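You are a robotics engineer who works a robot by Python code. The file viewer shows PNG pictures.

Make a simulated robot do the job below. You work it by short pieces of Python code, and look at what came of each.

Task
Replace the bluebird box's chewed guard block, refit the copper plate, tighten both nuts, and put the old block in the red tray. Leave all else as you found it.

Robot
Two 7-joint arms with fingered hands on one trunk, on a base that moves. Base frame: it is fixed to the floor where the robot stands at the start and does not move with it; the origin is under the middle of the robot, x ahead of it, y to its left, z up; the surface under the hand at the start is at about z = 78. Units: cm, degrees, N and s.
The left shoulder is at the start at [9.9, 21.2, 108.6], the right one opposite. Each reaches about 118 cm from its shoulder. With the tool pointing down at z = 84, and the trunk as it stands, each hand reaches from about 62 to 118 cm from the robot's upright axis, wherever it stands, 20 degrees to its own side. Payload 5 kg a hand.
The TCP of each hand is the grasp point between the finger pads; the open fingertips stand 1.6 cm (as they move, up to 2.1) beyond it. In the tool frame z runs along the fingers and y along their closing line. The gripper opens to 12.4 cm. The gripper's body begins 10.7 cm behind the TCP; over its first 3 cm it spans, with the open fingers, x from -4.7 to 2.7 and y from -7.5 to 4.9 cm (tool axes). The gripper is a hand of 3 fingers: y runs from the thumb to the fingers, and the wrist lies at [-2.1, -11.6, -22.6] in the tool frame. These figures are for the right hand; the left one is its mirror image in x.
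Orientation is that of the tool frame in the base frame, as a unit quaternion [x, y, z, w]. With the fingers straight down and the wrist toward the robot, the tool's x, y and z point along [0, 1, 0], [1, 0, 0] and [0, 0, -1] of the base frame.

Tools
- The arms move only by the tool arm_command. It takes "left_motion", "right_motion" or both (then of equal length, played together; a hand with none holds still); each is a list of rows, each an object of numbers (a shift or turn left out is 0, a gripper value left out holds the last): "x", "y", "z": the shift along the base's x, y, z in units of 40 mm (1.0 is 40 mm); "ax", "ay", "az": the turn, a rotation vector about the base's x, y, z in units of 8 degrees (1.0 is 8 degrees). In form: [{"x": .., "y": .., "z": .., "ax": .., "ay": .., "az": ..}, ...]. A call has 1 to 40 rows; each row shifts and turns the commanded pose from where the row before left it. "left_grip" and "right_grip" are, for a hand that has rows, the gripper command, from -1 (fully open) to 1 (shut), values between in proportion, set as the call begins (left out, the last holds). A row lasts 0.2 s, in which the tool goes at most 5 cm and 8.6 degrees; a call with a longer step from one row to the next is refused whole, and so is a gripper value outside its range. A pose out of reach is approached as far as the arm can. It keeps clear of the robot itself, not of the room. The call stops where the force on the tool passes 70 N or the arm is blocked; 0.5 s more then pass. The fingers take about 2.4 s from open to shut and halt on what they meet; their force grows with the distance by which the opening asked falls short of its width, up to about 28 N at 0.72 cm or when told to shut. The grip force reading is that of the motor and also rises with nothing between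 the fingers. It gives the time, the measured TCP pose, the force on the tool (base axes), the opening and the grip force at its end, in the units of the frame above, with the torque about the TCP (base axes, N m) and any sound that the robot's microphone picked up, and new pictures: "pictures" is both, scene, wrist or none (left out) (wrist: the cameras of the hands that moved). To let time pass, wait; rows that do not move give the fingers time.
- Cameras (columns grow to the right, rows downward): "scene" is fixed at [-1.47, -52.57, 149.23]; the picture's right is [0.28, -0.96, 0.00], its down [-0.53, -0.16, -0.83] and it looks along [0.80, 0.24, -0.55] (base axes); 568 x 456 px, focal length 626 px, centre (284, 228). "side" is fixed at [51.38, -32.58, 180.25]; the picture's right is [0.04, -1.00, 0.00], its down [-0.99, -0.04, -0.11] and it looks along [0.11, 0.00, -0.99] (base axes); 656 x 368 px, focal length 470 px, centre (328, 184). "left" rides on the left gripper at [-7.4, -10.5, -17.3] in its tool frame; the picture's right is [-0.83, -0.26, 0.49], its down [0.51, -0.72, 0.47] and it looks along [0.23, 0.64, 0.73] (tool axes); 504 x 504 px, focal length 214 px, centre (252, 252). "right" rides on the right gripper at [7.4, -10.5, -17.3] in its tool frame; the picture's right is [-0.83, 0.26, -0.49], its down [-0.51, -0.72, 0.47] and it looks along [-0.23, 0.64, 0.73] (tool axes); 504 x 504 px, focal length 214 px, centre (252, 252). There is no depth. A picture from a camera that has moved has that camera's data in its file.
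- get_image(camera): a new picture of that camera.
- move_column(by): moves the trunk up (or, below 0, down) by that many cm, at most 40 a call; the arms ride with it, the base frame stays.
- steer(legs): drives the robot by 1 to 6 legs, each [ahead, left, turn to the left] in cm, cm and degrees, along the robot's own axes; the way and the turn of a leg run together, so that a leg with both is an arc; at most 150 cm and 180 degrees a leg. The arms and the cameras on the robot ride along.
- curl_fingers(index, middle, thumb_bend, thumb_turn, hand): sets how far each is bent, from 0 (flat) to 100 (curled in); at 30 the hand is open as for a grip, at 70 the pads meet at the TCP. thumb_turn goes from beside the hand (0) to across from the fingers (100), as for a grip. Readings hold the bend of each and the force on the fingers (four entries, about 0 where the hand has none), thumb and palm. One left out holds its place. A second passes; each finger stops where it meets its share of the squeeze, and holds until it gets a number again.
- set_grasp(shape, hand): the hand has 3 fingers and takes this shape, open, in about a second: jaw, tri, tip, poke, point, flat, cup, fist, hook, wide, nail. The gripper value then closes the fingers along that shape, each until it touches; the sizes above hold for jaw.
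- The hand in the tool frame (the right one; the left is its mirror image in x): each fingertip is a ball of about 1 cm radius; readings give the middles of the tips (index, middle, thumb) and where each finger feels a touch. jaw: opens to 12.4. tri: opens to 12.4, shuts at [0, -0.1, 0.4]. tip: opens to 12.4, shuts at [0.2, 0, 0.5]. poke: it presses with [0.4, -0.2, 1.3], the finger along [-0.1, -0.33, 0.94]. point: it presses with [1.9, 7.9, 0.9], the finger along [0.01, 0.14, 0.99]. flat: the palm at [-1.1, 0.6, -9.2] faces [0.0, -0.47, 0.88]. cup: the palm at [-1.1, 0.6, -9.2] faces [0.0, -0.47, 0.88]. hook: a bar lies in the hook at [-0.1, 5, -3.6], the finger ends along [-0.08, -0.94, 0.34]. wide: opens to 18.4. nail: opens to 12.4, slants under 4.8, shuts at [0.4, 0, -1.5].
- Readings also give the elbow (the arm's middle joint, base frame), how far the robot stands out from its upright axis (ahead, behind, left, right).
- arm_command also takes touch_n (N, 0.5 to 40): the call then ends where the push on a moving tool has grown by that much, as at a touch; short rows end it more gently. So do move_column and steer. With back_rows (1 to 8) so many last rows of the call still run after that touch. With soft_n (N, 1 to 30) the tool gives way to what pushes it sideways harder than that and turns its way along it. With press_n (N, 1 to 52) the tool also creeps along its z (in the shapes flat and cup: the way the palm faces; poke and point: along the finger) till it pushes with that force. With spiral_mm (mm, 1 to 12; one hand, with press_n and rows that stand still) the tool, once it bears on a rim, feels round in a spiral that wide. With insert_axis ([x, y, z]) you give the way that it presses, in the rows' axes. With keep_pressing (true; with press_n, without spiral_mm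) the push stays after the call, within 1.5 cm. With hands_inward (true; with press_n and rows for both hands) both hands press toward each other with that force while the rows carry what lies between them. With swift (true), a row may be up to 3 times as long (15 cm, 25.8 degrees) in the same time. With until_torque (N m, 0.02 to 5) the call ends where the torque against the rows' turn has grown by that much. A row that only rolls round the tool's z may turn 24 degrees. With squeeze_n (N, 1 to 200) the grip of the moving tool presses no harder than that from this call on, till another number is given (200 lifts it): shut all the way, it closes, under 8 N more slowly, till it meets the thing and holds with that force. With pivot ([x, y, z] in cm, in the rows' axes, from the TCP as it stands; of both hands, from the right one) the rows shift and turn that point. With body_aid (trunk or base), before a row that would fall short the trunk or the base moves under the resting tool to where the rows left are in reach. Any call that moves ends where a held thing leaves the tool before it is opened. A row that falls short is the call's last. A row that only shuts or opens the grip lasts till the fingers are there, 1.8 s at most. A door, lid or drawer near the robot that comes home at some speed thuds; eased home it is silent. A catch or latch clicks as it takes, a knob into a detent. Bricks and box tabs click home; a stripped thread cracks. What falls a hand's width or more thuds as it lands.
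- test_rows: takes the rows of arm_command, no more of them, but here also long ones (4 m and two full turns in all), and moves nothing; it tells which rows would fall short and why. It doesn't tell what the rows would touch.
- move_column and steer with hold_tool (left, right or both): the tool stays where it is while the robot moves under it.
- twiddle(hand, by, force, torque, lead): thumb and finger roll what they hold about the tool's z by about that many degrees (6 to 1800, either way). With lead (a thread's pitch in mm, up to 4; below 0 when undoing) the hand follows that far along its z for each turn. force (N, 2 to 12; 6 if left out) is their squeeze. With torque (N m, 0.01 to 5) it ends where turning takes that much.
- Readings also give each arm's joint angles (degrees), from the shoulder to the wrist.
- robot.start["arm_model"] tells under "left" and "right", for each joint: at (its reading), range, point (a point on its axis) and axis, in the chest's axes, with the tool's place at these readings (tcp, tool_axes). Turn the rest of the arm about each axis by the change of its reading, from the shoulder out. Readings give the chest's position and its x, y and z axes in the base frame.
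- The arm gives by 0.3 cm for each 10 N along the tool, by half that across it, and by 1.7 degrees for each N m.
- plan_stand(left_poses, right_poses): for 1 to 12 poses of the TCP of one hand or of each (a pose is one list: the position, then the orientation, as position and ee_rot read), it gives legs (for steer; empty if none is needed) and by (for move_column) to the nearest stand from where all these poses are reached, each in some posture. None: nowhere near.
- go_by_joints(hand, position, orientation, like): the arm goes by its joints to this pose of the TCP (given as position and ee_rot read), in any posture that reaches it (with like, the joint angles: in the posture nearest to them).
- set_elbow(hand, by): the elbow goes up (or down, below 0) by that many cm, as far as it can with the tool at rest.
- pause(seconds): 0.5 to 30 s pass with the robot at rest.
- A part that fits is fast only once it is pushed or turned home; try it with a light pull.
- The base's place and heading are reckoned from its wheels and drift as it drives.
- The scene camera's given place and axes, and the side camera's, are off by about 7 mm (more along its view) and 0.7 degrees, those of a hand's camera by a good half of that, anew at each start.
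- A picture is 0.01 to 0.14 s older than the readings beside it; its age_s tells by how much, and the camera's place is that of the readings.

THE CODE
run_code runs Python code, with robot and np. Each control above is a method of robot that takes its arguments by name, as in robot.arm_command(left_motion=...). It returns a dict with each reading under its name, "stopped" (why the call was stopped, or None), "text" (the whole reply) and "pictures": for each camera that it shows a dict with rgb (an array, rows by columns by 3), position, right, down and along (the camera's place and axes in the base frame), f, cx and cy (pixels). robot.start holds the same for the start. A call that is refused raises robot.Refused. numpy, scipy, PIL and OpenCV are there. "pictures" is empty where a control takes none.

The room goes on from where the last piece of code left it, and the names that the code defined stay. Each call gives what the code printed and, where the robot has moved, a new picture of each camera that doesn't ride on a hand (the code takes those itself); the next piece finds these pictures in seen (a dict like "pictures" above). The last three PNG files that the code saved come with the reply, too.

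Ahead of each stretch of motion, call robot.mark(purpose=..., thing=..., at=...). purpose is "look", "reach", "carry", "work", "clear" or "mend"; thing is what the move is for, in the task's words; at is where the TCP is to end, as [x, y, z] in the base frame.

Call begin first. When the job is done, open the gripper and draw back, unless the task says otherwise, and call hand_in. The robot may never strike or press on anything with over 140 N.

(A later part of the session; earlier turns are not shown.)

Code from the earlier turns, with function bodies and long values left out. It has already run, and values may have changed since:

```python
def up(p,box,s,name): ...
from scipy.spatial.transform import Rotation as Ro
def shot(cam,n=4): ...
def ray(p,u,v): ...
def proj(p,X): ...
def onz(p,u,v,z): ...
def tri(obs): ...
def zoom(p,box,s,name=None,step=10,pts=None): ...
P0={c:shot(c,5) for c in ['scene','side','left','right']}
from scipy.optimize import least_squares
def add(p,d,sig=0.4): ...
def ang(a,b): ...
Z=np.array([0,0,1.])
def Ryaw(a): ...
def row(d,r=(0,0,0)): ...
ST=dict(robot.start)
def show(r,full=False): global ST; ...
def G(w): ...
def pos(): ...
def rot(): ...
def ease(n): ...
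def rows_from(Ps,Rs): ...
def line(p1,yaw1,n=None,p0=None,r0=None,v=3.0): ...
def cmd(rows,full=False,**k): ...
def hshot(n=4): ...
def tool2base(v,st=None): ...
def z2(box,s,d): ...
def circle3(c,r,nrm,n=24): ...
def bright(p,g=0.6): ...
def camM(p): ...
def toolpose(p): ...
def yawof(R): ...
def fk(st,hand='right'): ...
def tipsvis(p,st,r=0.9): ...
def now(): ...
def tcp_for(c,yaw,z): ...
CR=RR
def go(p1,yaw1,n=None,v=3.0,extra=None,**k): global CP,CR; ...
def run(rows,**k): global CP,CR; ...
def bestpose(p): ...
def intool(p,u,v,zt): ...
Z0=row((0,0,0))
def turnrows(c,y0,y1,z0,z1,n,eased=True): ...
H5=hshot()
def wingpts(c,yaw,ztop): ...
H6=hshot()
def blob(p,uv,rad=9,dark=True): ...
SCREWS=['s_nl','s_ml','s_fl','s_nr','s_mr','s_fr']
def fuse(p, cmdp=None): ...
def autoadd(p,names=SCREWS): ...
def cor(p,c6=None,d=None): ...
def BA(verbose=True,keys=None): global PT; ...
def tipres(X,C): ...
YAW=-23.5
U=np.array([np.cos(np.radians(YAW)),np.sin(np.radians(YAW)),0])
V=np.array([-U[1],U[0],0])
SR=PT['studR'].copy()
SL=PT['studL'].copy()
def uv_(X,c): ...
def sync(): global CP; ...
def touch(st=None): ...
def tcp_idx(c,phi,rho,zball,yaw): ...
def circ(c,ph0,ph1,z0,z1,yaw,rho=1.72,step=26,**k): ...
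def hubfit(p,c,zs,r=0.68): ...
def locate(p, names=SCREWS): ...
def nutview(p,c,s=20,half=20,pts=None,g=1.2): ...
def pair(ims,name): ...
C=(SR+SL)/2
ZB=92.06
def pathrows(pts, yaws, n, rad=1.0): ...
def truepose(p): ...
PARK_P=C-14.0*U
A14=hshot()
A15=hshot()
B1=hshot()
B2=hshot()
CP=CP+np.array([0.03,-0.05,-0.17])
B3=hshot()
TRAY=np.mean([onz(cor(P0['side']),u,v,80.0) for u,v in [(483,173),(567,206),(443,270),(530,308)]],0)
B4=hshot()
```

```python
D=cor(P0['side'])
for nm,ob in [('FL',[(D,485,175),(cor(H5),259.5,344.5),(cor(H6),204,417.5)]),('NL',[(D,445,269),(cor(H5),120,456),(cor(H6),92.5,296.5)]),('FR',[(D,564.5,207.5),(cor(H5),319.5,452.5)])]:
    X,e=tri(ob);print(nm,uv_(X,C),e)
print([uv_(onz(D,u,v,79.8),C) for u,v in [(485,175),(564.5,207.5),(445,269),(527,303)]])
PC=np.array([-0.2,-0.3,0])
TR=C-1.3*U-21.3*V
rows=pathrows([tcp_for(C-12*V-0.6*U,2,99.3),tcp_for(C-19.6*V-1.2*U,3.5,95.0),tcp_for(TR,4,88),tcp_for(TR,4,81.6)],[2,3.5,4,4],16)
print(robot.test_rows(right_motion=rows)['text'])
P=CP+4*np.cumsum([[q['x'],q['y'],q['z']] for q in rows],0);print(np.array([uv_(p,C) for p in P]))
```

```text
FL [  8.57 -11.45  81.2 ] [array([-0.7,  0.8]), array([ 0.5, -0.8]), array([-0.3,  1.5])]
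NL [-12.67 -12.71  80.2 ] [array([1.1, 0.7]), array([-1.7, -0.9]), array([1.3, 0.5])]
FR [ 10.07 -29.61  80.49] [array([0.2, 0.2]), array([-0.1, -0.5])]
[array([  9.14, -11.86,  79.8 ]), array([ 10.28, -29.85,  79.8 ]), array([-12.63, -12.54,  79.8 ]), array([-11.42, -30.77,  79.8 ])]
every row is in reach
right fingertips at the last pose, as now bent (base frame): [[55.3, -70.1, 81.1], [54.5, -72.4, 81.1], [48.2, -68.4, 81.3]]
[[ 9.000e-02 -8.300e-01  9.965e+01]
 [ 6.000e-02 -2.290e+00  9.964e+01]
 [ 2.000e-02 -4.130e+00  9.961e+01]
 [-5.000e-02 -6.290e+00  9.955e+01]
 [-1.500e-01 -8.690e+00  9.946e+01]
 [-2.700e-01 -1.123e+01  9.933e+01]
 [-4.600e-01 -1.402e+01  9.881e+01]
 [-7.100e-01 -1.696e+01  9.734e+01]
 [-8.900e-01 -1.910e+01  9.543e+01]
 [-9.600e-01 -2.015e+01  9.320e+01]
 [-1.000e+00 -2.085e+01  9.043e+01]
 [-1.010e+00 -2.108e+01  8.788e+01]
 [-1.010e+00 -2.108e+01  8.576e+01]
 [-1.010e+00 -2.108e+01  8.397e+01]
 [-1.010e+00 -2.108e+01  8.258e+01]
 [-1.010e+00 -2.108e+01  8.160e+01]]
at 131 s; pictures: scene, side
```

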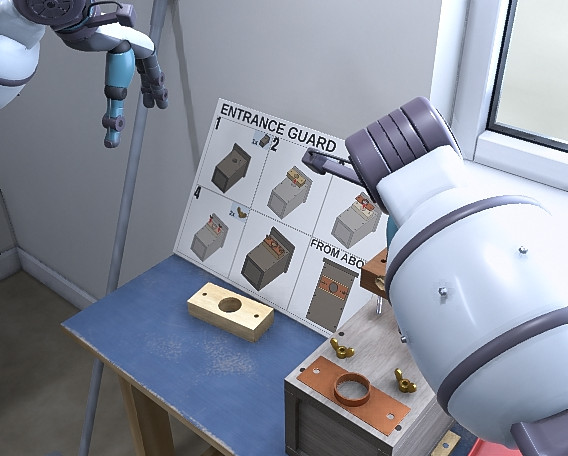

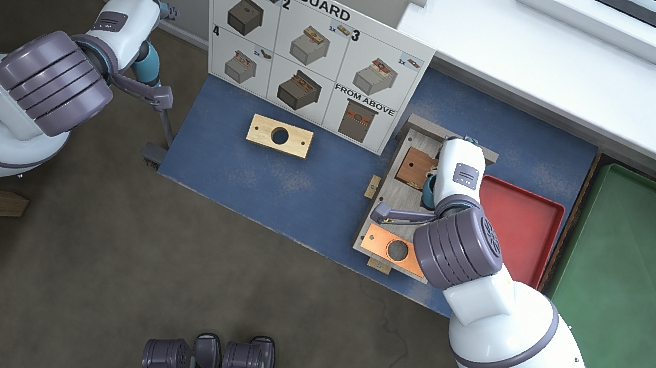

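```python
run(rows)
r=run([row((0,0,-0.25))]*3+[row((0,0,-0.15))]*8,touch_n=3)
sync();print(CP)
B5=hshot(2);up(B5,None,1.6,'c.png')
```

```text
t=134.9 stop=None pos=[51.97, -69.79, 81.7] yaw(rel)=4.1 tilt=(0.0,0.3) F=[0.3, 0.6, -0.9] T=[0.01, -0.01, 0.0] w=5.05 g=11.6 ff=[6.8, 5.5, 0.1, 0.1, 12.3, 0.0] tips=[[0.75, 3.31, 0.55], [-1.56, 3.31, 0.48], [0.0, -4.0, 0.32]]
    right_touch: [[0.75, 2.62, 0.48], [-1.6, 2.56, 0.5], [-0.06, -3.12, 0.42]]
   cmd [ 51.96 -69.69  81.6 ] [ 4.  0. -0.] act [ 52.05 -69.79  81.59] [4.05 0.16 0.24]
t=137.2 stop=stopped in row 9 (right hand): the force on the tool changed by as much as was asked; the commanded pose now lies on the row's line, as far along as the tool got pos=[51.9, -69.69, 80.51] yaw(rel)=4.1 tilt=(0.0,0.3) F=[0.0, 0.2, 0.7] T=[-0.02, -0.03, -0.02] w=5.05 g=12.1 ff=[6.8, 5.6, 0.0, 0.0, 12.3, 0.0] tips=[[0.75, 3.31, 0.55], [-1.56, 3.31, 0.48], [-0.17, -4.15, 0.48]]
    right_touch: [[0.79, 2.56, 0.5], [-1.55, 2.45, 0.52], [-0.11, -3.36, 0.43]]
   cmd [ 51.96 -69.69  79.65] [ 4.  0. -0.] act [ 52.07 -69.74  80.45] [4.08 0.07 0.18]
[ 51.9579491  -69.69227857  80.45843349]
at 137 s; pictures: scene, side, c.png
```

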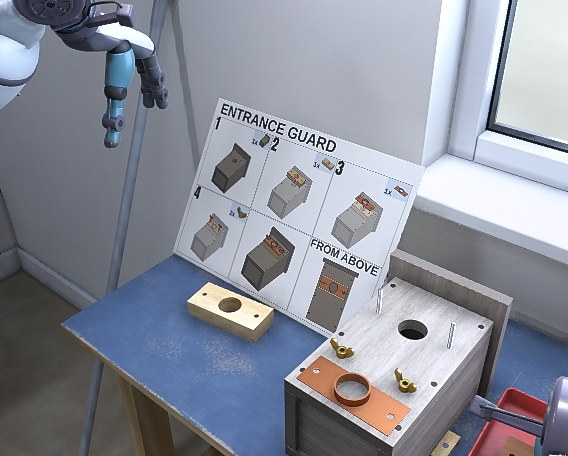

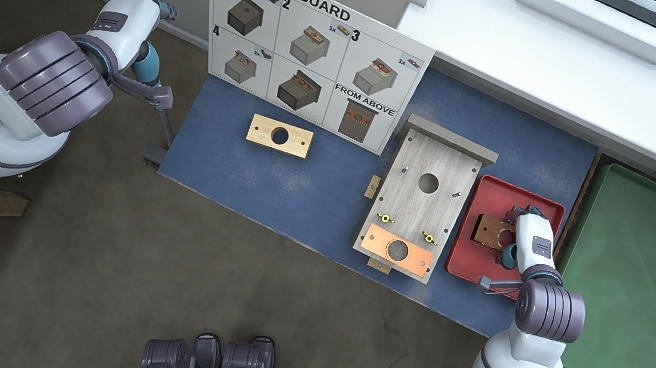

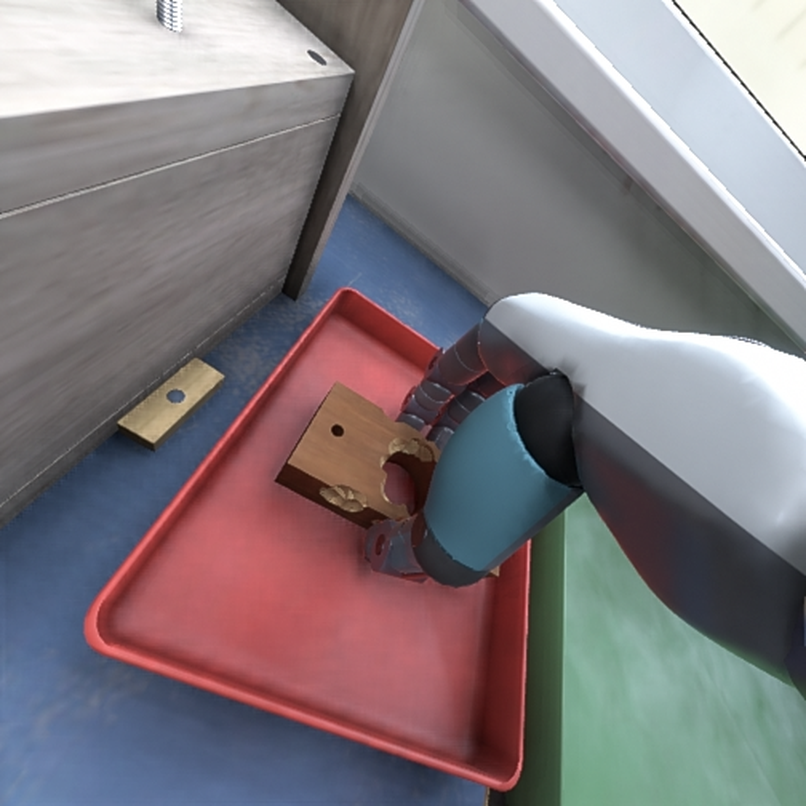

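```python
BARE_s=shot('scene');BARE_s['cam']='scene';BARE_d=shot('side');BARE_d['cam']='side'
NB=(PT['nhL']+PT['nhR'])/2;print(uv_(NB,C))
NY=ang('nhL','nhR')[0]-90-YAW;print(NY)
def W(u,v,z): p=C+u*U+v*V; p[2]=z; return p
robot.mark(purpose='clear',thing='old guard block',at=list(map(float,W(-1,-21,86))))
run([Z0,Z0]+[row((0,0,d)) for d in [0.6,1.4,2.2]],right_grip=G(7.0))
PC=np.array([-0.2,-0.2,0])
tg=tcp_for(NB,NY,88.0)
robot.mark(purpose='reach',thing='new guard block',at=list(map(float,tcp_for(NB,NY,80.1))))
rows=pathrows([W(-1,-20,91),W(-1,-15.5,97),W(-1,-8,99),W(-1.5,8,99),W(-2.2,20,96),W(-2.6,28.5,91),tg],[4,4,4,5,7,NY,NY],22)
print(robot.test_rows(right_motion=rows)['text'],max(4*np.linalg.norm([q['x'],q['y'],q['z']]) for q in rows))
run(rows)
def armpts(st):
    m=robot.start['arm_model']['right']; q=np.array(st['right_joint angles'])-m['at'];T=np.eye(4);out=[]
    Cc=np.array(st['chest axes']).T
    for i in range(7):
        p=np.array(m['point'][i]); out.append(np.array(st['chest position'])+Cc@(T[:3,:3]@p+T[:3,3]))
        R=Ro.from_rotvec(np.radians(q[i])*np.array(m['axis'][i])).as_matrix();A=np.eye(4);A[:3,:3]=R;A[:3,3]=p-R@p;T=T@A
    return out
print([uv_(p,C) for p in armpts(ST)[3:]],ST['right_joint angles'])
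N1=hshot();N1['st']=ST;fuse(N1,CP)
up(N1,None,2,'a.png')
```

```text
[-2.84 31.05 81.08]
7.900000000000006
t=139.7 stop=None pos=[51.97, -69.84, 84.64] yaw(rel)=4.1 tilt=(0.0,0.3) F=[-0.1, -0.2, -0.6] T=[-0.02, 0.0, 0.0] w=7.03 g=0.1 ff=[0.1, 0.0, 0.1, 0.0, 0.0, 0.0] tips=[[0.79, 4.42, 0.46], [-1.55, 4.58, 0.48], [-0.04, -4.5, 0.4]]
   cmd [ 51.96 -69.69  84.66] [ 4.  0. -0.] act [ 52.15 -69.84  84.62] [3.92 0.17 0.13]
every row is in reach
right fingertips at the last pose, as now bent (base frame): [[75.8, -21.5, 87.4], [75.2, -23.7, 87.4], [66.9, -19.8, 87.6]] 4.015597442009174
t=144.6 stop=None pos=[71.36, -21.09, 87.98] yaw(rel)=8.1 tilt=(0.4,-0.3) F=[-0.3, 0.0, -0.1] T=[0.02, 0.0, -0.04] w=7.03 g=0.0 ff=[0.1, 0.0, 0.0, 0.1, 0.0, 0.1] tips=[[0.79, 4.42, 0.46], [-1.55, 4.58, 0.48], [-0.04, -4.5, 0.4]]
   cmd [ 71.32 -21.02  88.  ] [ 7.9  0.  -0. ] act [ 71.45 -21.12  88.03] [ 8.1   0.41 -0.26]
[array([-20.25, -11.42, 130.46]), array([-15.83,   1.24, 124.74]), array([-13.79,  27.66, 110.6 ]), array([-10.53,  28.09, 106.2 ])] [-11.8, 135.2, 41.2, 123.7, 65.0, -60.9, 98.2]
at 145 s; pictures: scene, side, a.png
```

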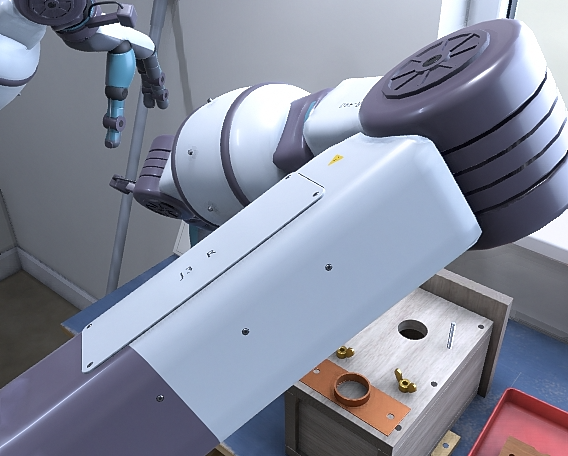

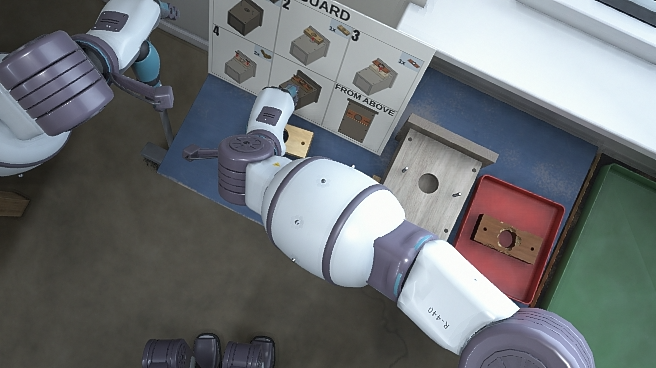

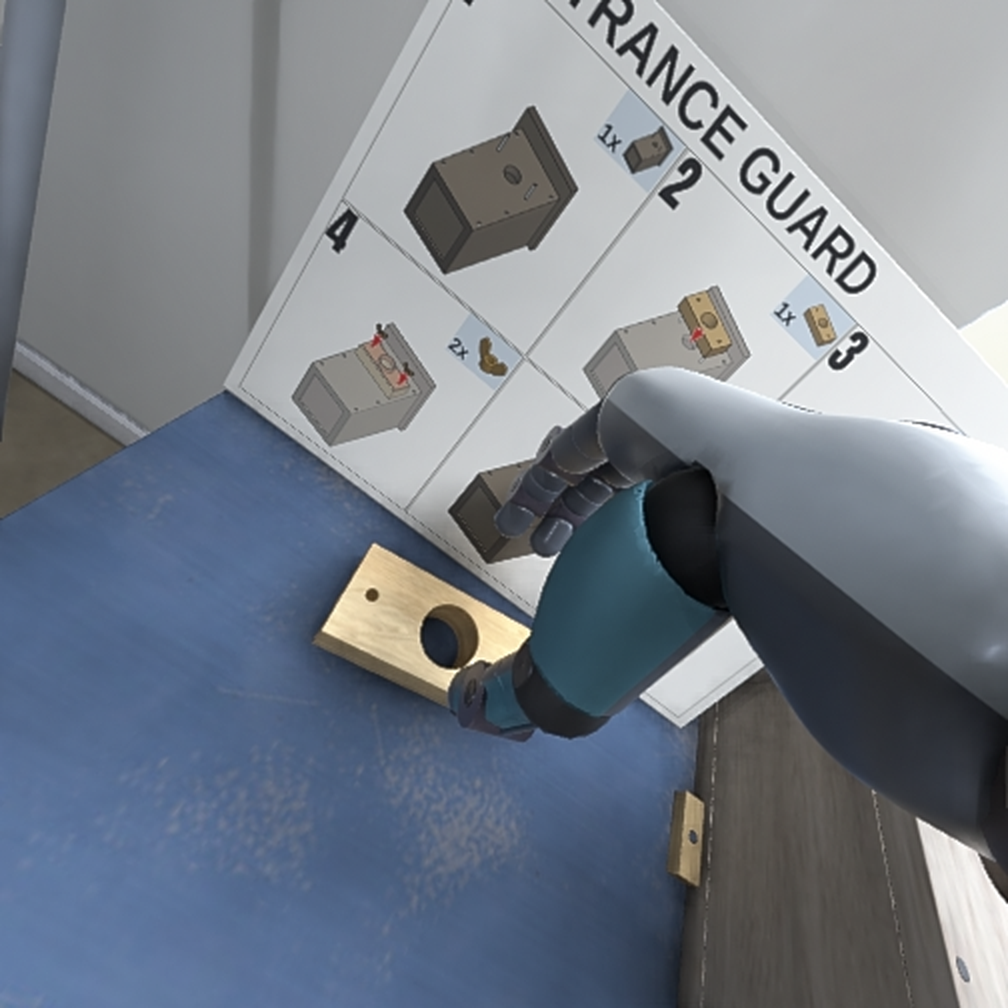

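```python
zoom(cor(N1),(145,255,275,365),10,'a.png',pts=[PT[k] for k in ['nhL','nC','nFL','nNL','nFR']])
```

```text
at 145 s; pictures: a.png
```

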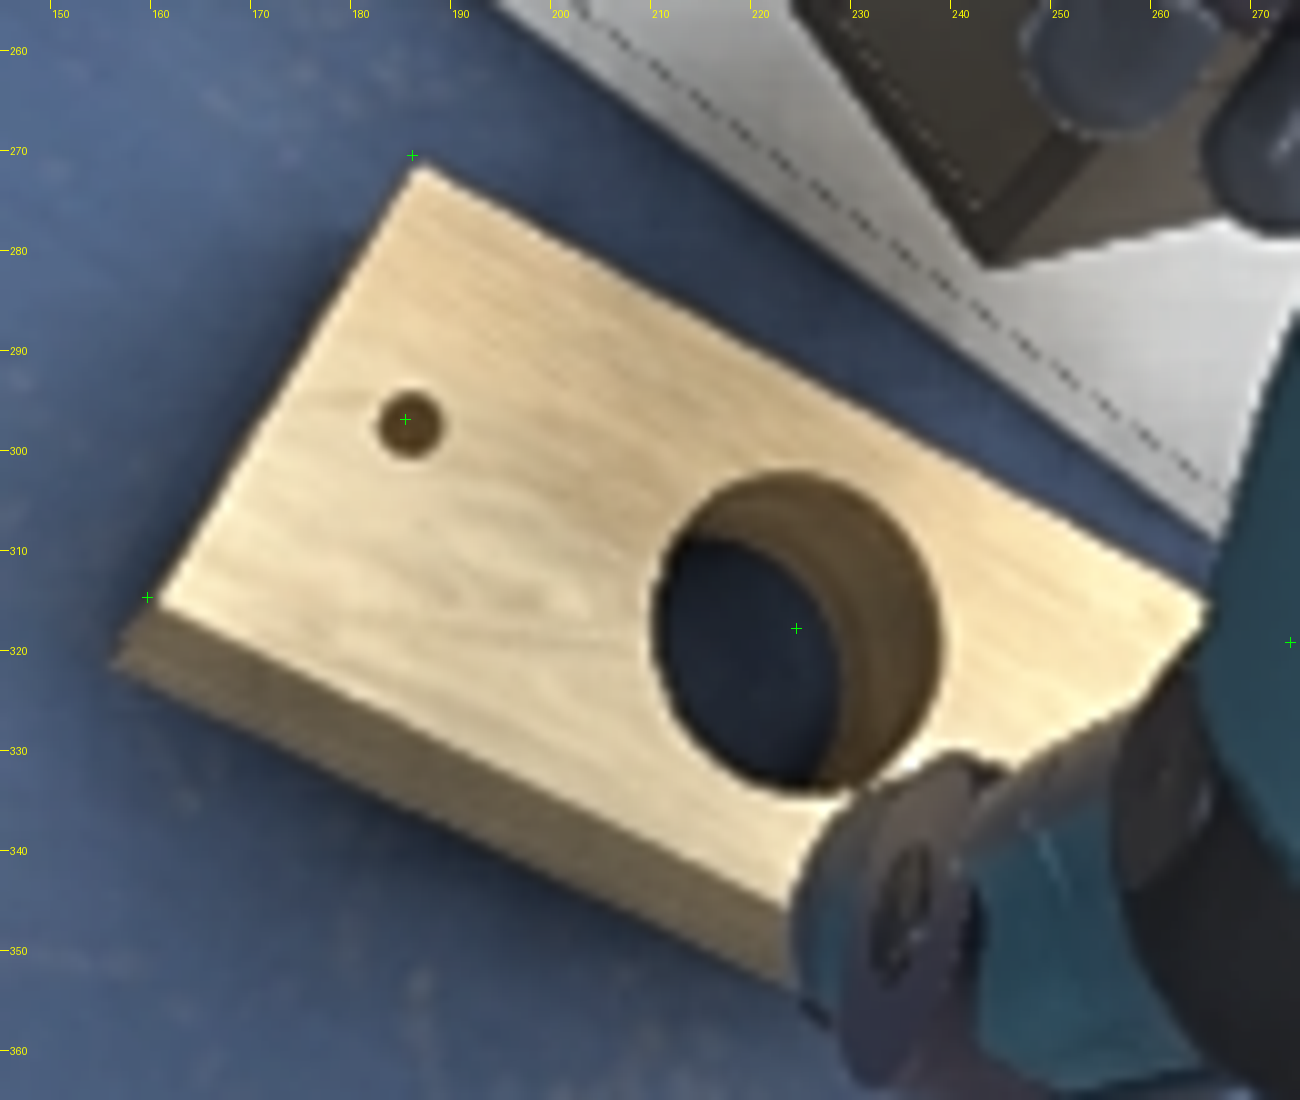

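```python
CP=CP+np.array([0.1,-0.06,0.0])
PC=np.array([-0.2,-0.28,0])
NB2=NB+np.array([-0.08,-0.03,0])
go(tcp_for(NB2,NY,80.2),NY,n=7)
r=run([Z0]*5,right_grip=1,squeeze_n=14)
N2=hshot();N2['st']=ST;fuse(N2,CP)
pair([zoom(bright(cor(h),0.9),(160,220,310,380),4.6) for h in [B4,N2]],'c.png')
```

```text
t=146.2 stop=None pos=[71.19, -21.04, 80.2] yaw(rel)=8.2 tilt=(0.3,-0.2) F=[-0.5, 0.9, 0.1] T=[0.02, -0.04, 0.01] w=7.02 g=0.1 ff=[0.0, 0.6, 0.0, 0.0, 0.0, 0.0] tips=[[0.79, 4.42, 0.46], [-1.45, 4.4, 0.49], [-0.04, -4.5, 0.4]]
    right_touch: [-, [-1.69, 6.93, -0.41], -]
   cmd [ 71.31 -21.07  80.2 ] [ 7.9  0.  -0. ] act [ 71.32 -21.02  80.2 ] [ 8.    0.33 -0.24]
t=148.2 stop=None pos=[71.1, -21.03, 80.21] yaw(rel)=8.1 tilt=(0.3,-0.1) F=[-0.3, -0.1, -0.2] T=[0.01, 0.0, 0.03] w=5.17 g=14.4 ff=[8.2, 5.8, 0.1, 0.1, 14.1, 0.0] tips=[[0.81, 3.41, 0.56], [-1.47, 3.47, 0.51], [0.11, -3.87, 0.26]]
    left_mean force: [-0.13, 0.08, 0.02]
    right_mean force: [-0.01, 0.05, -0.09]
    right_touch: [[0.87, 2.67, 0.48], [-1.55, 2.68, 0.47], [0.02, -3.16, 0.23]]
   cmd [ 71.31 -21.07  80.2 ] [ 7.9  0.  -0. ] act [ 71.31 -21.08  80.16] [ 8.04  0.4  -0.13]
at 148 s; pictures: scene, side, c.png
```

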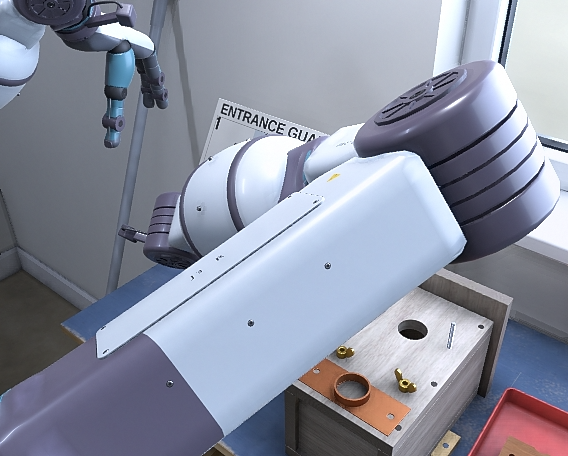

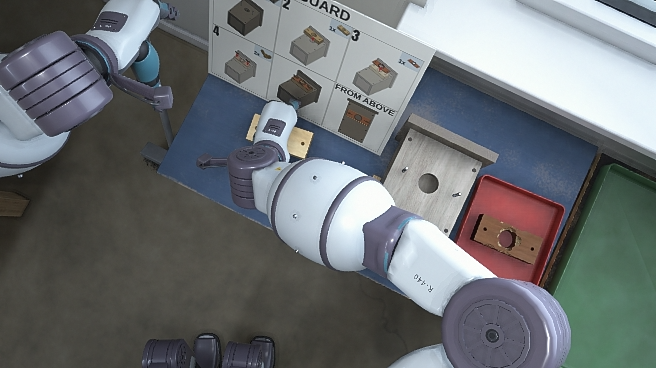

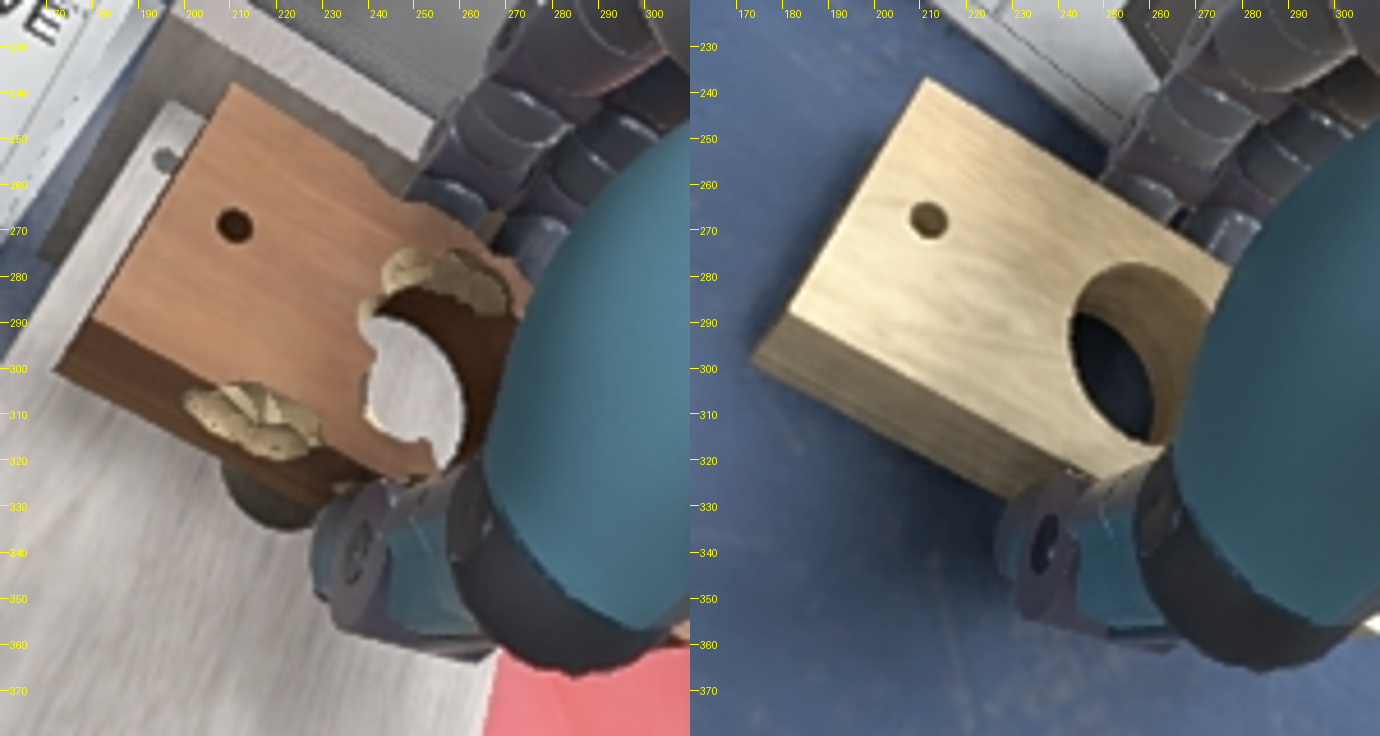

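```python
PC=np.array([-0.2,-0.25,0])
tg=tcp_for(C,0,98.9)
robot.mark(purpose='carry',thing='new guard block',at=list(map(float,tcp_for(C,0,94.1))))
a=uv_(CP,C)
rows=pathrows([W(a[0]-0.3,a[1],83),W(-2.6,27,90.5),W(-1.8,19,97),W(-1,11.5,99.8),W(0.1,2,99.7),tg],[NY,7,5,3,0.3,0],20)
P=CP+4*np.cumsum([[q['x'],q['y'],q['z']] for q in rows],0);np.set_printoptions(suppress=True);print(np.array([uv_(p,C) for p in P]).tolist())
run(rows)
N3=hshot();N3['st']=ST;fuse(N3,CP);locate(N3);print(truepose(N3)[0]-CP,yawof(truepose(N3)[1]))
N3s=shot('scene');N3s['cam']='scene';N3d=shot('side');N3d['cam']='side'
pair([zoom(bright(cor(h),0.9),(160,220,310,380),4.6,pts=[SL,SR]) for h in [N2,N3]],'c.png')
```

```text
[[-2.76, 31.27, 81.11], [-2.88, 31.26, 82.32], [-3.02, 31.13, 83.77], [-3.04, 30.55, 85.47], [-2.91, 29.45, 87.36], [-2.71, 27.97, 89.32], [-2.54, 26.39, 91.22], [-2.36, 24.5, 93.12], [-2.14, 22.3, 94.92], [-1.89, 19.92, 96.49], [-1.64, 17.47, 97.81], [-1.37, 14.89, 99.04], [-1.09, 12.32, 99.75], [-0.81, 9.87, 99.8], [-0.53, 7.53, 99.79], [-0.27, 5.41, 99.77], [-0.07, 3.6, 99.74], [0.09, 2.12, 99.7], [0.19, 1.0, 99.36], [0.25, 0.2, 98.9]]
t=152.6 stop=None pos=[61.45, -50.67, 98.79] yaw(rel)=0.2 tilt=(-0.0,0.2) F=[0.3, 0.3, -0.4] T=[-0.01, -0.02, 0.0] w=5.1 g=14.3 ff=[7.4, 5.8, 0.0, 0.0, 13.2, 0.1] tips=[[0.81, 3.41, 0.56], [-1.49, 3.36, 0.41], [-0.1, -3.88, 0.43]]
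    right_touch: [[0.77, 2.73, 0.47], [-1.52, 2.73, 0.52], [-0.07, -3.15, 0.36]]
   cmd [ 61.6  -50.68  98.9 ] [ 0.  0. -0.] act [ 61.52 -50.69  98.82] [0.23 0.03 0.04]
located ['s_nl', 's_ml', 's_mr'] [ 0.09 -0.   -0.08  0.02 -0.    0.  ] 0.25
[ 0.01672047  0.00005428 -0.13692787] [ 0.25 -0.01  0.09]
at 153 s; pictures: scene, side, c.png
```

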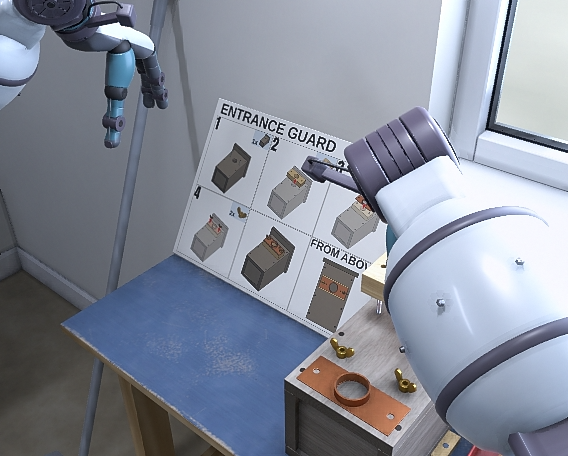

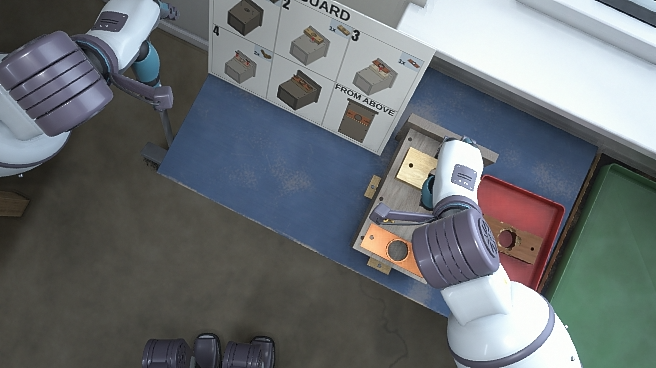

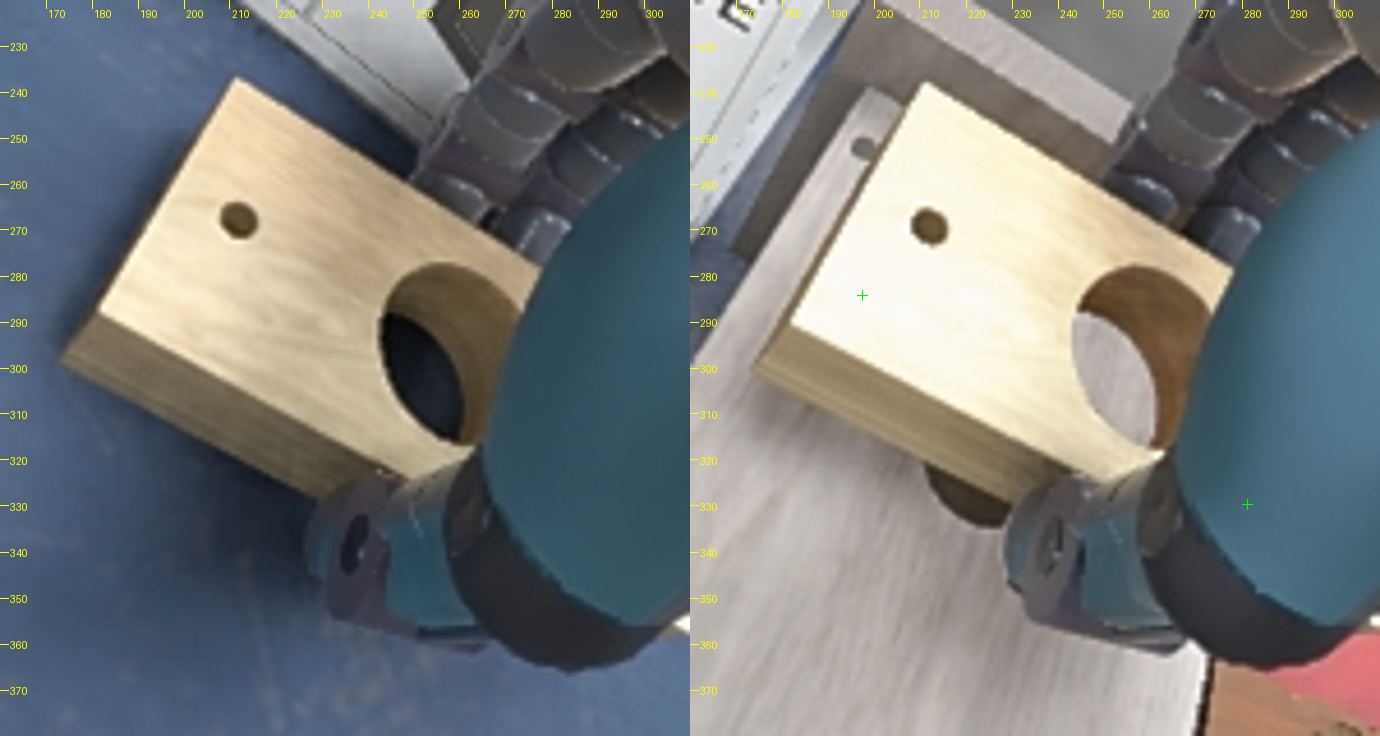

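```python
from scipy.ndimage import map_coordinates,gaussian_filter
def edgefit(views,model,x0,prior,iters=4,rng=2.5,verbose=True):
    # views: [(picture, [names of curves])]; model(x)-> dict name -> Nx3 points along a curve
    x=np.array(x0,float)
    for it in range(iters):
        ob=[];M=model(x)
        for p,names in views:
            q=cor(p); img=p['rgb'].astype(float)
            for nm in names:
                uv=proj(q,M[nm]); t=np.gradient(uv,axis=0); n=np.c_[-t[:,1],t[:,0]]; n/=np.linalg.norm(n,axis=1)[:,None]
                r_=rng if it<2 else 1.5
                s=np.arange(-r_-.5,r_+.51,0.1)
                for i in range(len(uv)):
                    P=uv[i]+s[:,None]*n[i]
                    prof=np.stack([map_coordinates(img[...,c],[P[:,1]-.5,P[:,0]-.5],order=3,prefilter=False) for c in range(3)],1)
                    g=np.linalg.norm(np.gradient(prof,axis=0),axis=1); j=np.argmax(g)
                    if j<4 or j>len(s)-5 or g[j]<0.8: continue
                    w=np.clip(g-0.6*g[j],0,None)*(np.abs(s-s[j])<1.3); sj=(w*s).sum()/w.sum()
                    ob.append((q,nm,i,uv[i]+sj*n[i],n[i]))
        def f(x):
            M=model(x); return np.r_[[(proj(q,M[nm][i])-e)@n/0.3 for q,nm,i,e,n in ob],(x-x0)/prior]
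        s_=least_squares(f,x,loss='soft_l1'); x=s_.x
    if verbose: print('fit',x.round(3),'n',len(ob),'rms px',(np.sqrt(np.mean(s_.fun[:len(ob)]**2))*.3).round(2),'sd',np.sqrt(np.diag(np.linalg.inv(s_.jac.T@s_.jac))).round(3))
    return x
def seg(a,b,n=12): return np.linspace(a,b,n)
def arc(c,r,a0,a1,n=14): t=np.radians(np.linspace(a0,a1,n)); return np.array(c)+r*np.c_[np.cos(t),np.sin(t),0*t]
def placed(x,local,origin,yaw0=0):
    R=Ro.from_euler('z',YAW+yaw0+x[3],degrees=True)*Ro.from_rotvec([x[4],x[5],0],degrees=True)
    t=origin+x[0]*U+x[1]*V+x[2]*Z
    return {k:R.apply(v)+t for k,v in local.items()}
def blocklocal(hw,hl,th,rs=0.37,rb=1.9):
    return dict(far=seg([hw,hl-.4,0],[hw,1.6,0]),far2=seg([hw,1.2,0],[hw,-1.2,0],6),near=seg([-hw,hl-.4,0],[-hw,1.8,0]),left=seg([hw-.4,hl,0],[-hw+.4,hl,0]),nearb=seg([-hw,hl-.4,-th],[-hw,2.6,-th]),
      hole=arc([0,5.22,0],rs,0,335,14),big=arc([0,0,0],rb,10,170,14),bigb=arc([0,0,-th],rb,-50,30,8),vert=seg([-hw,hl,-.4],[-hw,hl,-th+.4],5))
def draw(p,M,box,s,names=None): return zoom(cor(p),box,s,pts=np.concatenate([M[k][::2] for k in (names or M)]))
C0=np.array([C[0],C[1],0])
# the old block as it sat on the studs
mB=lambda x:placed(x,blocklocal(*x[6:9]),C0)
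xB=edgefit([(B3,['near','left','nearb','vert']),(B2,['near','left','nearb','vert'])],mB,np.array([0,0,94.97,0,0,0,2.9,6.63,2.9]),np.array([.3,.3,.1,1,.05,.05,.03,.03,.1]))
# the new block on the table: its sizes
mN=lambda x:placed(x,blocklocal(*x[6:11]),np.array([NB2[0],NB2[1],0]),NY)
xN=edgefit([(N1,['far','far2','near','left','nearb','hole','big','bigb']),(N2,['far','near','left','nearb','hole','big','bigb','vert'])],mN,np.array([0,0,81.08,0,0,0,2.92,6.63,2.9,.37,1.9]),np.array([.3,.3,.2,1,.1,.1,.2,.2,.2,.1,.2]))
DIM=xN[6:11]
m3=lambda x:placed(x,blocklocal(*DIM),C0)
x3=edgefit([(N3,['far','near','left','nearb','hole','big','bigb','vert'])],m3,np.array([0,0,99.65,0,0,0]),np.array([.3,.3,.15,2,1,1]))
pair([draw(N2,mN(xN),(160,220,300,350),5),draw(N3,m3(x3),(160,220,300,350),5)],'c.png')
```

```text
fit [-0.109  0.085 95.235 -0.673 -0.004  0.004  2.901  6.631  2.884] n 80 rms px 0.42 sd [0.061 0.031 0.134 0.15  0.05  0.05  0.03  0.03  0.033]
fit [-0.088 -0.011 81.384 -0.249  0.477 -0.     2.861  6.595  2.941  0.365
  1.897] n 178 rms px 0.25 sd [0.02  0.009 0.036 0.145 0.283 0.096 0.008 0.011 0.03  0.007 0.009]
fit [-0.026 -0.061 99.86   0.643  1.078 -1.259] n 88 rms px 0.28 sd [0.018 0.007 0.028 0.172 0.273 0.161]
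at 153 s; pictures: c.png
```

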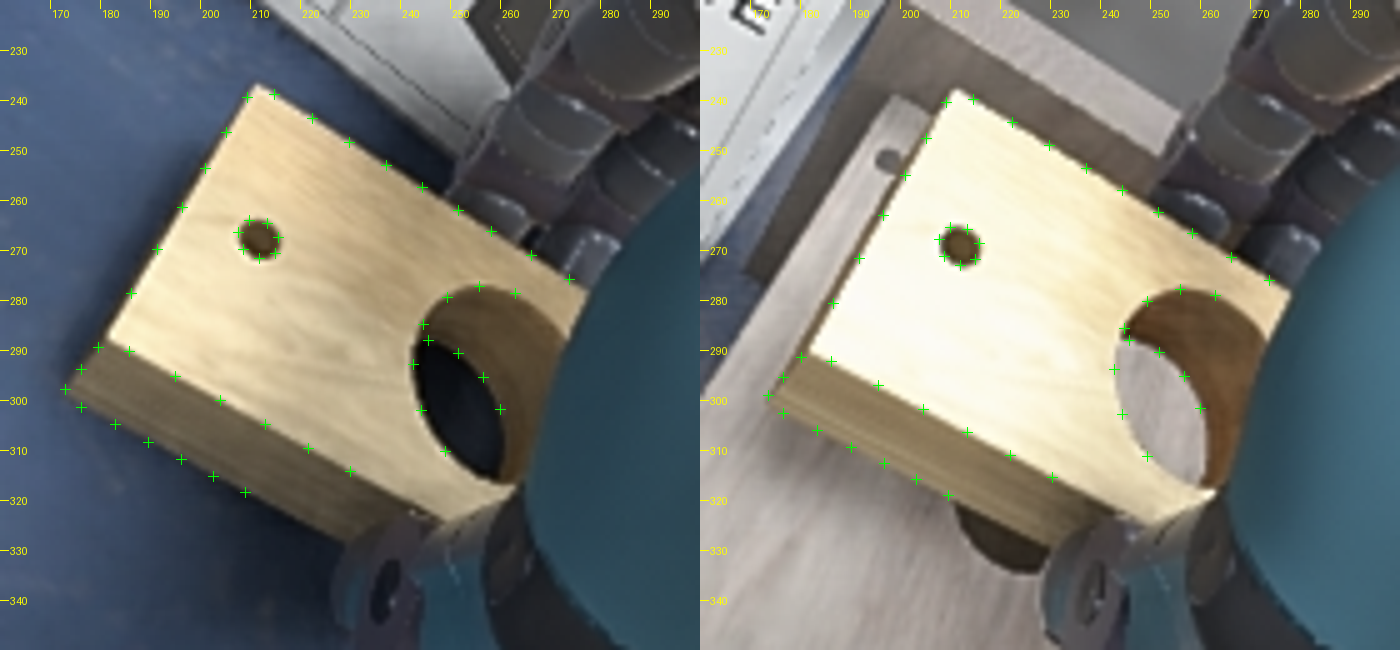

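```python
for p in [N3d,N3s,BARE_d,BARE_s]:
    for k in SCREWS:
        uv=proj(cor(p),PT[k]);q=blob(p,uv,rad=7)
        if q is not None: print(k,(q-uv).round(2),end=' ')
    print()
M=m3(x3)
hs=[np.array([SL[0],SL[1],z]) for z in [92.06,96.08,99.65,99.86]]
pair([zoom(cor(N3d),(390,140,445,195),12,pts=hs+list(np.concatenate([M[k][::3] for k in ['far','near','left']]))),zoom(cor(N3s),(350,245,400,320),9,pts=hs+list(np.concatenate([M[k][::3] for k in ['far','near','left','nearb','vert']])))],'a.png')
hs2=[np.array([S_[0],S_[1],z]) for z in [92.06,96.08] for S_ in [SL,SR]]
pair([zoom(cor(BARE_d),(395,155,470,205),10,pts=hs2),zoom(cor(BARE_s),(370,280,465,355),7,pts=hs2)],'b.png')
```

```text
s_nl [-0.3   0.44] s_ml [-0.25  0.4 ] s_fl [-0.07  0.3 ] 
s_nl [-0.47  0.29] s_ml [-0.32  0.46] s_nr [-0.07  0.77] 
s_nl [-0.28  0.46] s_ml [-0.22  0.44] s_fl [-0.06  0.28] s_nr [0.27 0.7 ] s_mr [-0.07  0.63] s_fr [-0.07  0.25] 
s_nl [-0.5   0.29] s_ml [-0.31  0.46] s_fl [-0.5   0.28] s_nr [-0.18  0.77] s_mr [-0.41  0.55] s_fr [-0.6   0.26]
at 153 s; pictures: a.png, b.png
```

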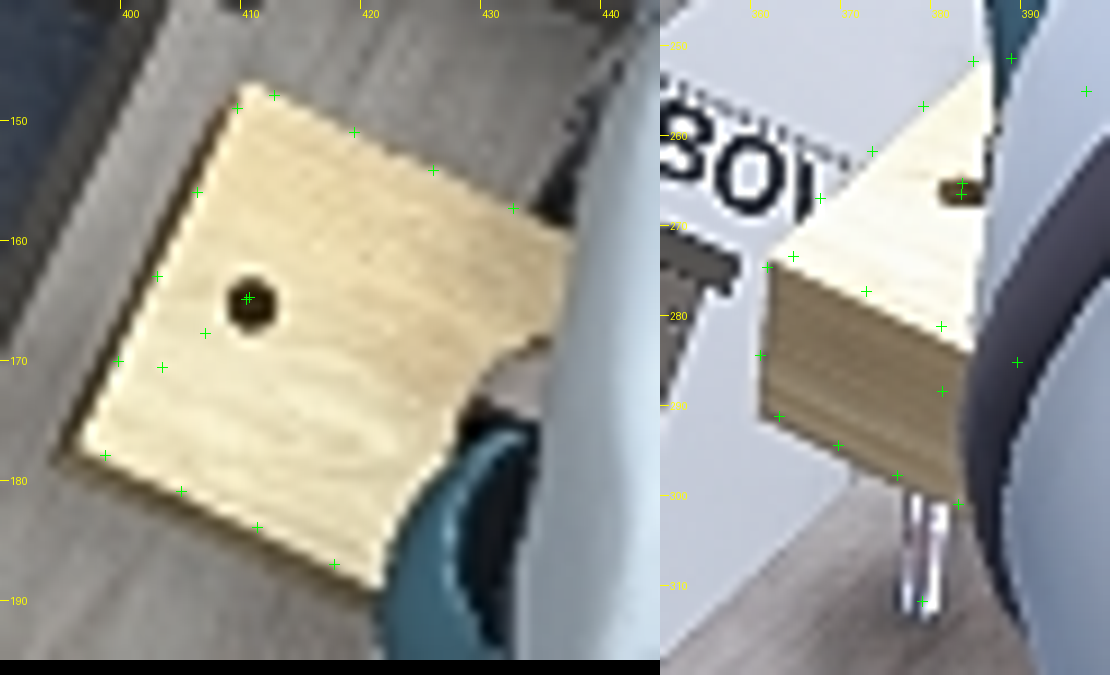

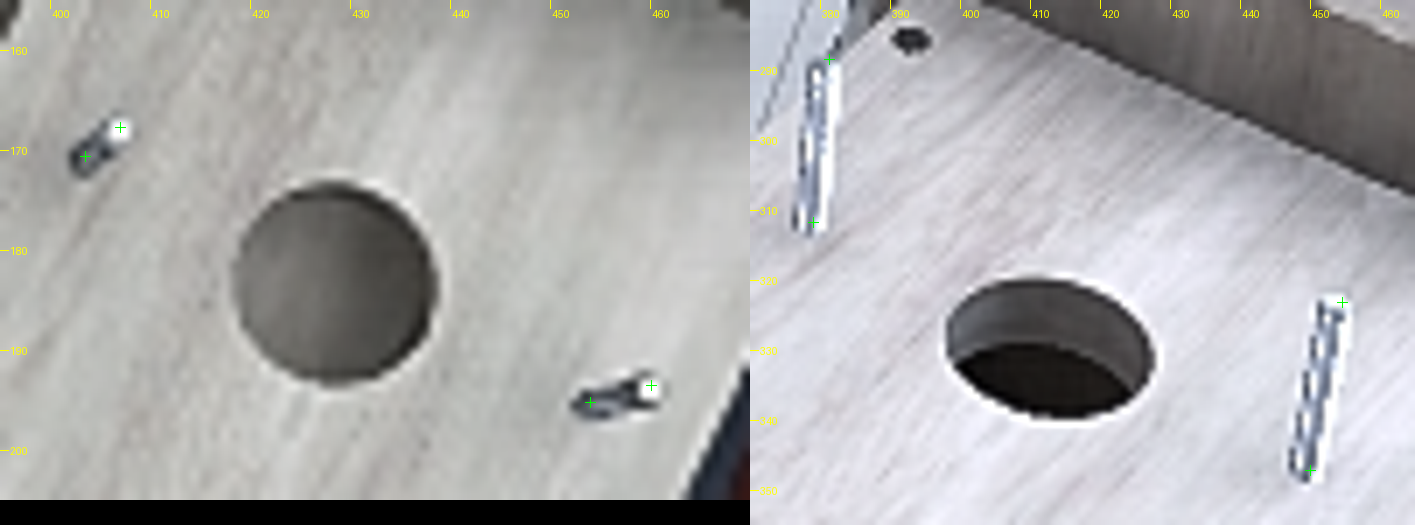

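```python
def locfix(p,src):
    ob=[(k,blob(src,proj(cor(src,d=np.zeros(6)),PT[k]),rad=7)) for k in SCREWS]; ob=[(k,q) for k,q in ob if q is not None]
    f=lambda d:np.r_[np.concatenate([(proj(cor(src,d=d),PT[k])-q)/0.15 for k,q in ob]),d/np.array([.1,.1,.2,.1,.1,.1])]
    s=least_squares(f,np.zeros(6)); p['off']=s.x; return s.x.round(2),np.abs(s.fun[:-6]*.15).max().round(2)
print(locfix(BARE_d,BARE_d),locfix(BARE_s,BARE_s)); OFF_D=BARE_d['off'];OFF_S=BARE_s['off'];N3d['off']=OFF_D;N3s['off']=OFF_S
# entrance hole and stud tops as the cameras now see them
mE=lambda x:dict(e=arc(W(x[0],x[1],ZB),x[2],0,350,36))
xE=edgefit([(BARE_d,['e']),(BARE_s,['e'])],mE,np.array([0,0,1.9]),np.array([.3,.3,.3]))
def whitetop(p,X,rad=4):
    g=p['rgb'].astype(float).min(2);u,v=proj(cor(p),X);yy,xx=np.mgrid[:g.shape[0],:g.shape[1]]
    m=(np.hypot(xx+.5-u,yy+.5-v)<rad);w=np.clip(g-215,0,None)*m
    return (w*(xx+.5)).sum()/w.sum(),(w*(yy+.5)).sum()/w.sum()
for S_ in [SL,SR]: print(uv_(onz(cor(BARE_d),*whitetop(BARE_d,S_,2.5),96.08),C))
def blocklocal2(hw,hl,th,rs=0.37,rb=1.9):
    d=blocklocal(hw,hl,th,rs,rb); d['near_s']=seg([-hw,hl-.4,0],[-hw,3.8,0],8); d['nearb_s']=seg([-hw,hl-.4,-th],[-hw,3.8,-th],8); d['far_d']=seg([hw,hl-.4,0],[hw,2.6,0],10); d['near_d']=seg([-hw,hl-.4,0],[-hw,2.4,0],10);d['left_s']=seg([hw-1,hl,0],[-hw+.4,hl,0]); return d
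m3=lambda x:placed(x,blocklocal2(*x[6:11]),C0)
x3=edgefit([(N3,['far','near','nearb','hole','big','bigb','vert']),(N3d,['far_d','near_d','hole','left']),(N3s,['near_s','nearb_s','vert','left_s'])],m3,np.r_[0,0,99.7,0.3,0,0,2.88,6.62,2.95,.37,1.9],np.array([.3,.3,.2,2,1,1,.05,.05,.08,.03,.05]))
def holes(x,z):
    o=placed(x,dict(a=np.array([[0,5.22,z],[0,-5.22,z]])),C0)['a']; return [uv_(p,C) for p in o]
print('top',holes(x3,0),'bottom',holes(x3,-x3[8]))
```

```text
(array([ 0.02, -0.02, -0.21,  0.05,  0.02,  0.03]), np.float64(0.26)) (array([ 0.07,  0.06,  0.05, -0.03,  0.07,  0.01]), np.float64(0.21))
fit [-0.059  0.004  1.893] n 72 rms px 0.13 sd [0.01  0.009 0.007]
[ 0.    5.21 96.08]
[-0.03 -5.21 96.08]
fit [ 0.039 -0.098 99.765  0.32   0.237 -1.489  2.882  6.654  2.991  0.362
  1.898] n 155 rms px 0.21 sd [0.019 0.01  0.029 0.191 0.279 0.222 0.008 0.014 0.027 0.007 0.01 ]
top [array([ 0.01,  5.12, 99.79]), array([ 0.07, -5.32, 99.74])] bottom [array([ 0.09,  5.13, 96.8 ]), array([ 0.15, -5.3 , 96.75])]
at 153 s; pictures: none, as the robot has not moved
```

```python
def objT(x,origin,yaw0=0):
    return origin+x[0]*U+x[1]*V+x[2]*Z, Ro.from_euler('z',YAW+yaw0+x[3],degrees=True)*Ro.from_rotvec([x[4],x[5],0],degrees=True)
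def aim(x,xt,origin=None):
    origin=C0 if origin is None else origin
    t,R=objT(x,origin);t2,R2=objT(np.array(xt,float),C0);dR=R2*R.inv()
    return t2+dR.apply(CP-t),dR*CR
p1,r1=aim(x3,[-0.04,0,99.35,0,0.1,-0.3])
print(p1-CP,yawof(r1))
robot.mark(purpose='carry',thing='new guard block',at=[float(p1[0]),float(p1[1]),94.1])
r=go(p1,r1,n=2,extra=[row((0,0,-0.1))]*8+[row((0,0,-0.2))]*3,touch_n=4)
if r['stopped']: sync()
N4=hshot();N4['st']=ST;fuse(N4);locate(N4);print(truepose(N4)[0],CP)
pair([zoom(bright(cor(h),0.9),(160,220,310,380),4.6,pts=[SL,SR]) for h in [N3,N4]],'c.png')
```

```text
[-0.04934224  0.1244366  -0.41977377] [-0.32  1.15  0.35]
t=155.7 stop=None pos=[61.48, -50.52, 96.95] yaw(rel)=-0.3 tilt=(1.4,0.5) F=[0.3, 0.1, 0.1] T=[-0.02, 0.04, -0.04] w=5.07 g=14.0 ff=[8.2, 5.7, 0.0, 0.0, 13.9, 0.1] tips=[[0.81, 3.41, 0.56], [-1.49, 3.36, 0.41], [-0.01, -3.89, 0.39]]
    right_touch: [[0.86, 2.71, 0.52], [-1.44, 2.66, 0.46], [0.0, -3.14, 0.38]]
   cmd [ 61.55 -50.56  97.08] [-0.32  1.15  0.35] act [ 61.59 -50.61  97.13] [-0.22  1.3   0.38]
located ['s_nl', 's_ml', 's_mr'] [ 0.08  0.01 -0.03  0.02  0.    0.01] 0.24
[ 61.62347464 -50.55412873  97.01121903] [ 61.55360114 -50.55749767  97.08022623]
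at 156 s; pictures: scene, side, c.png
```

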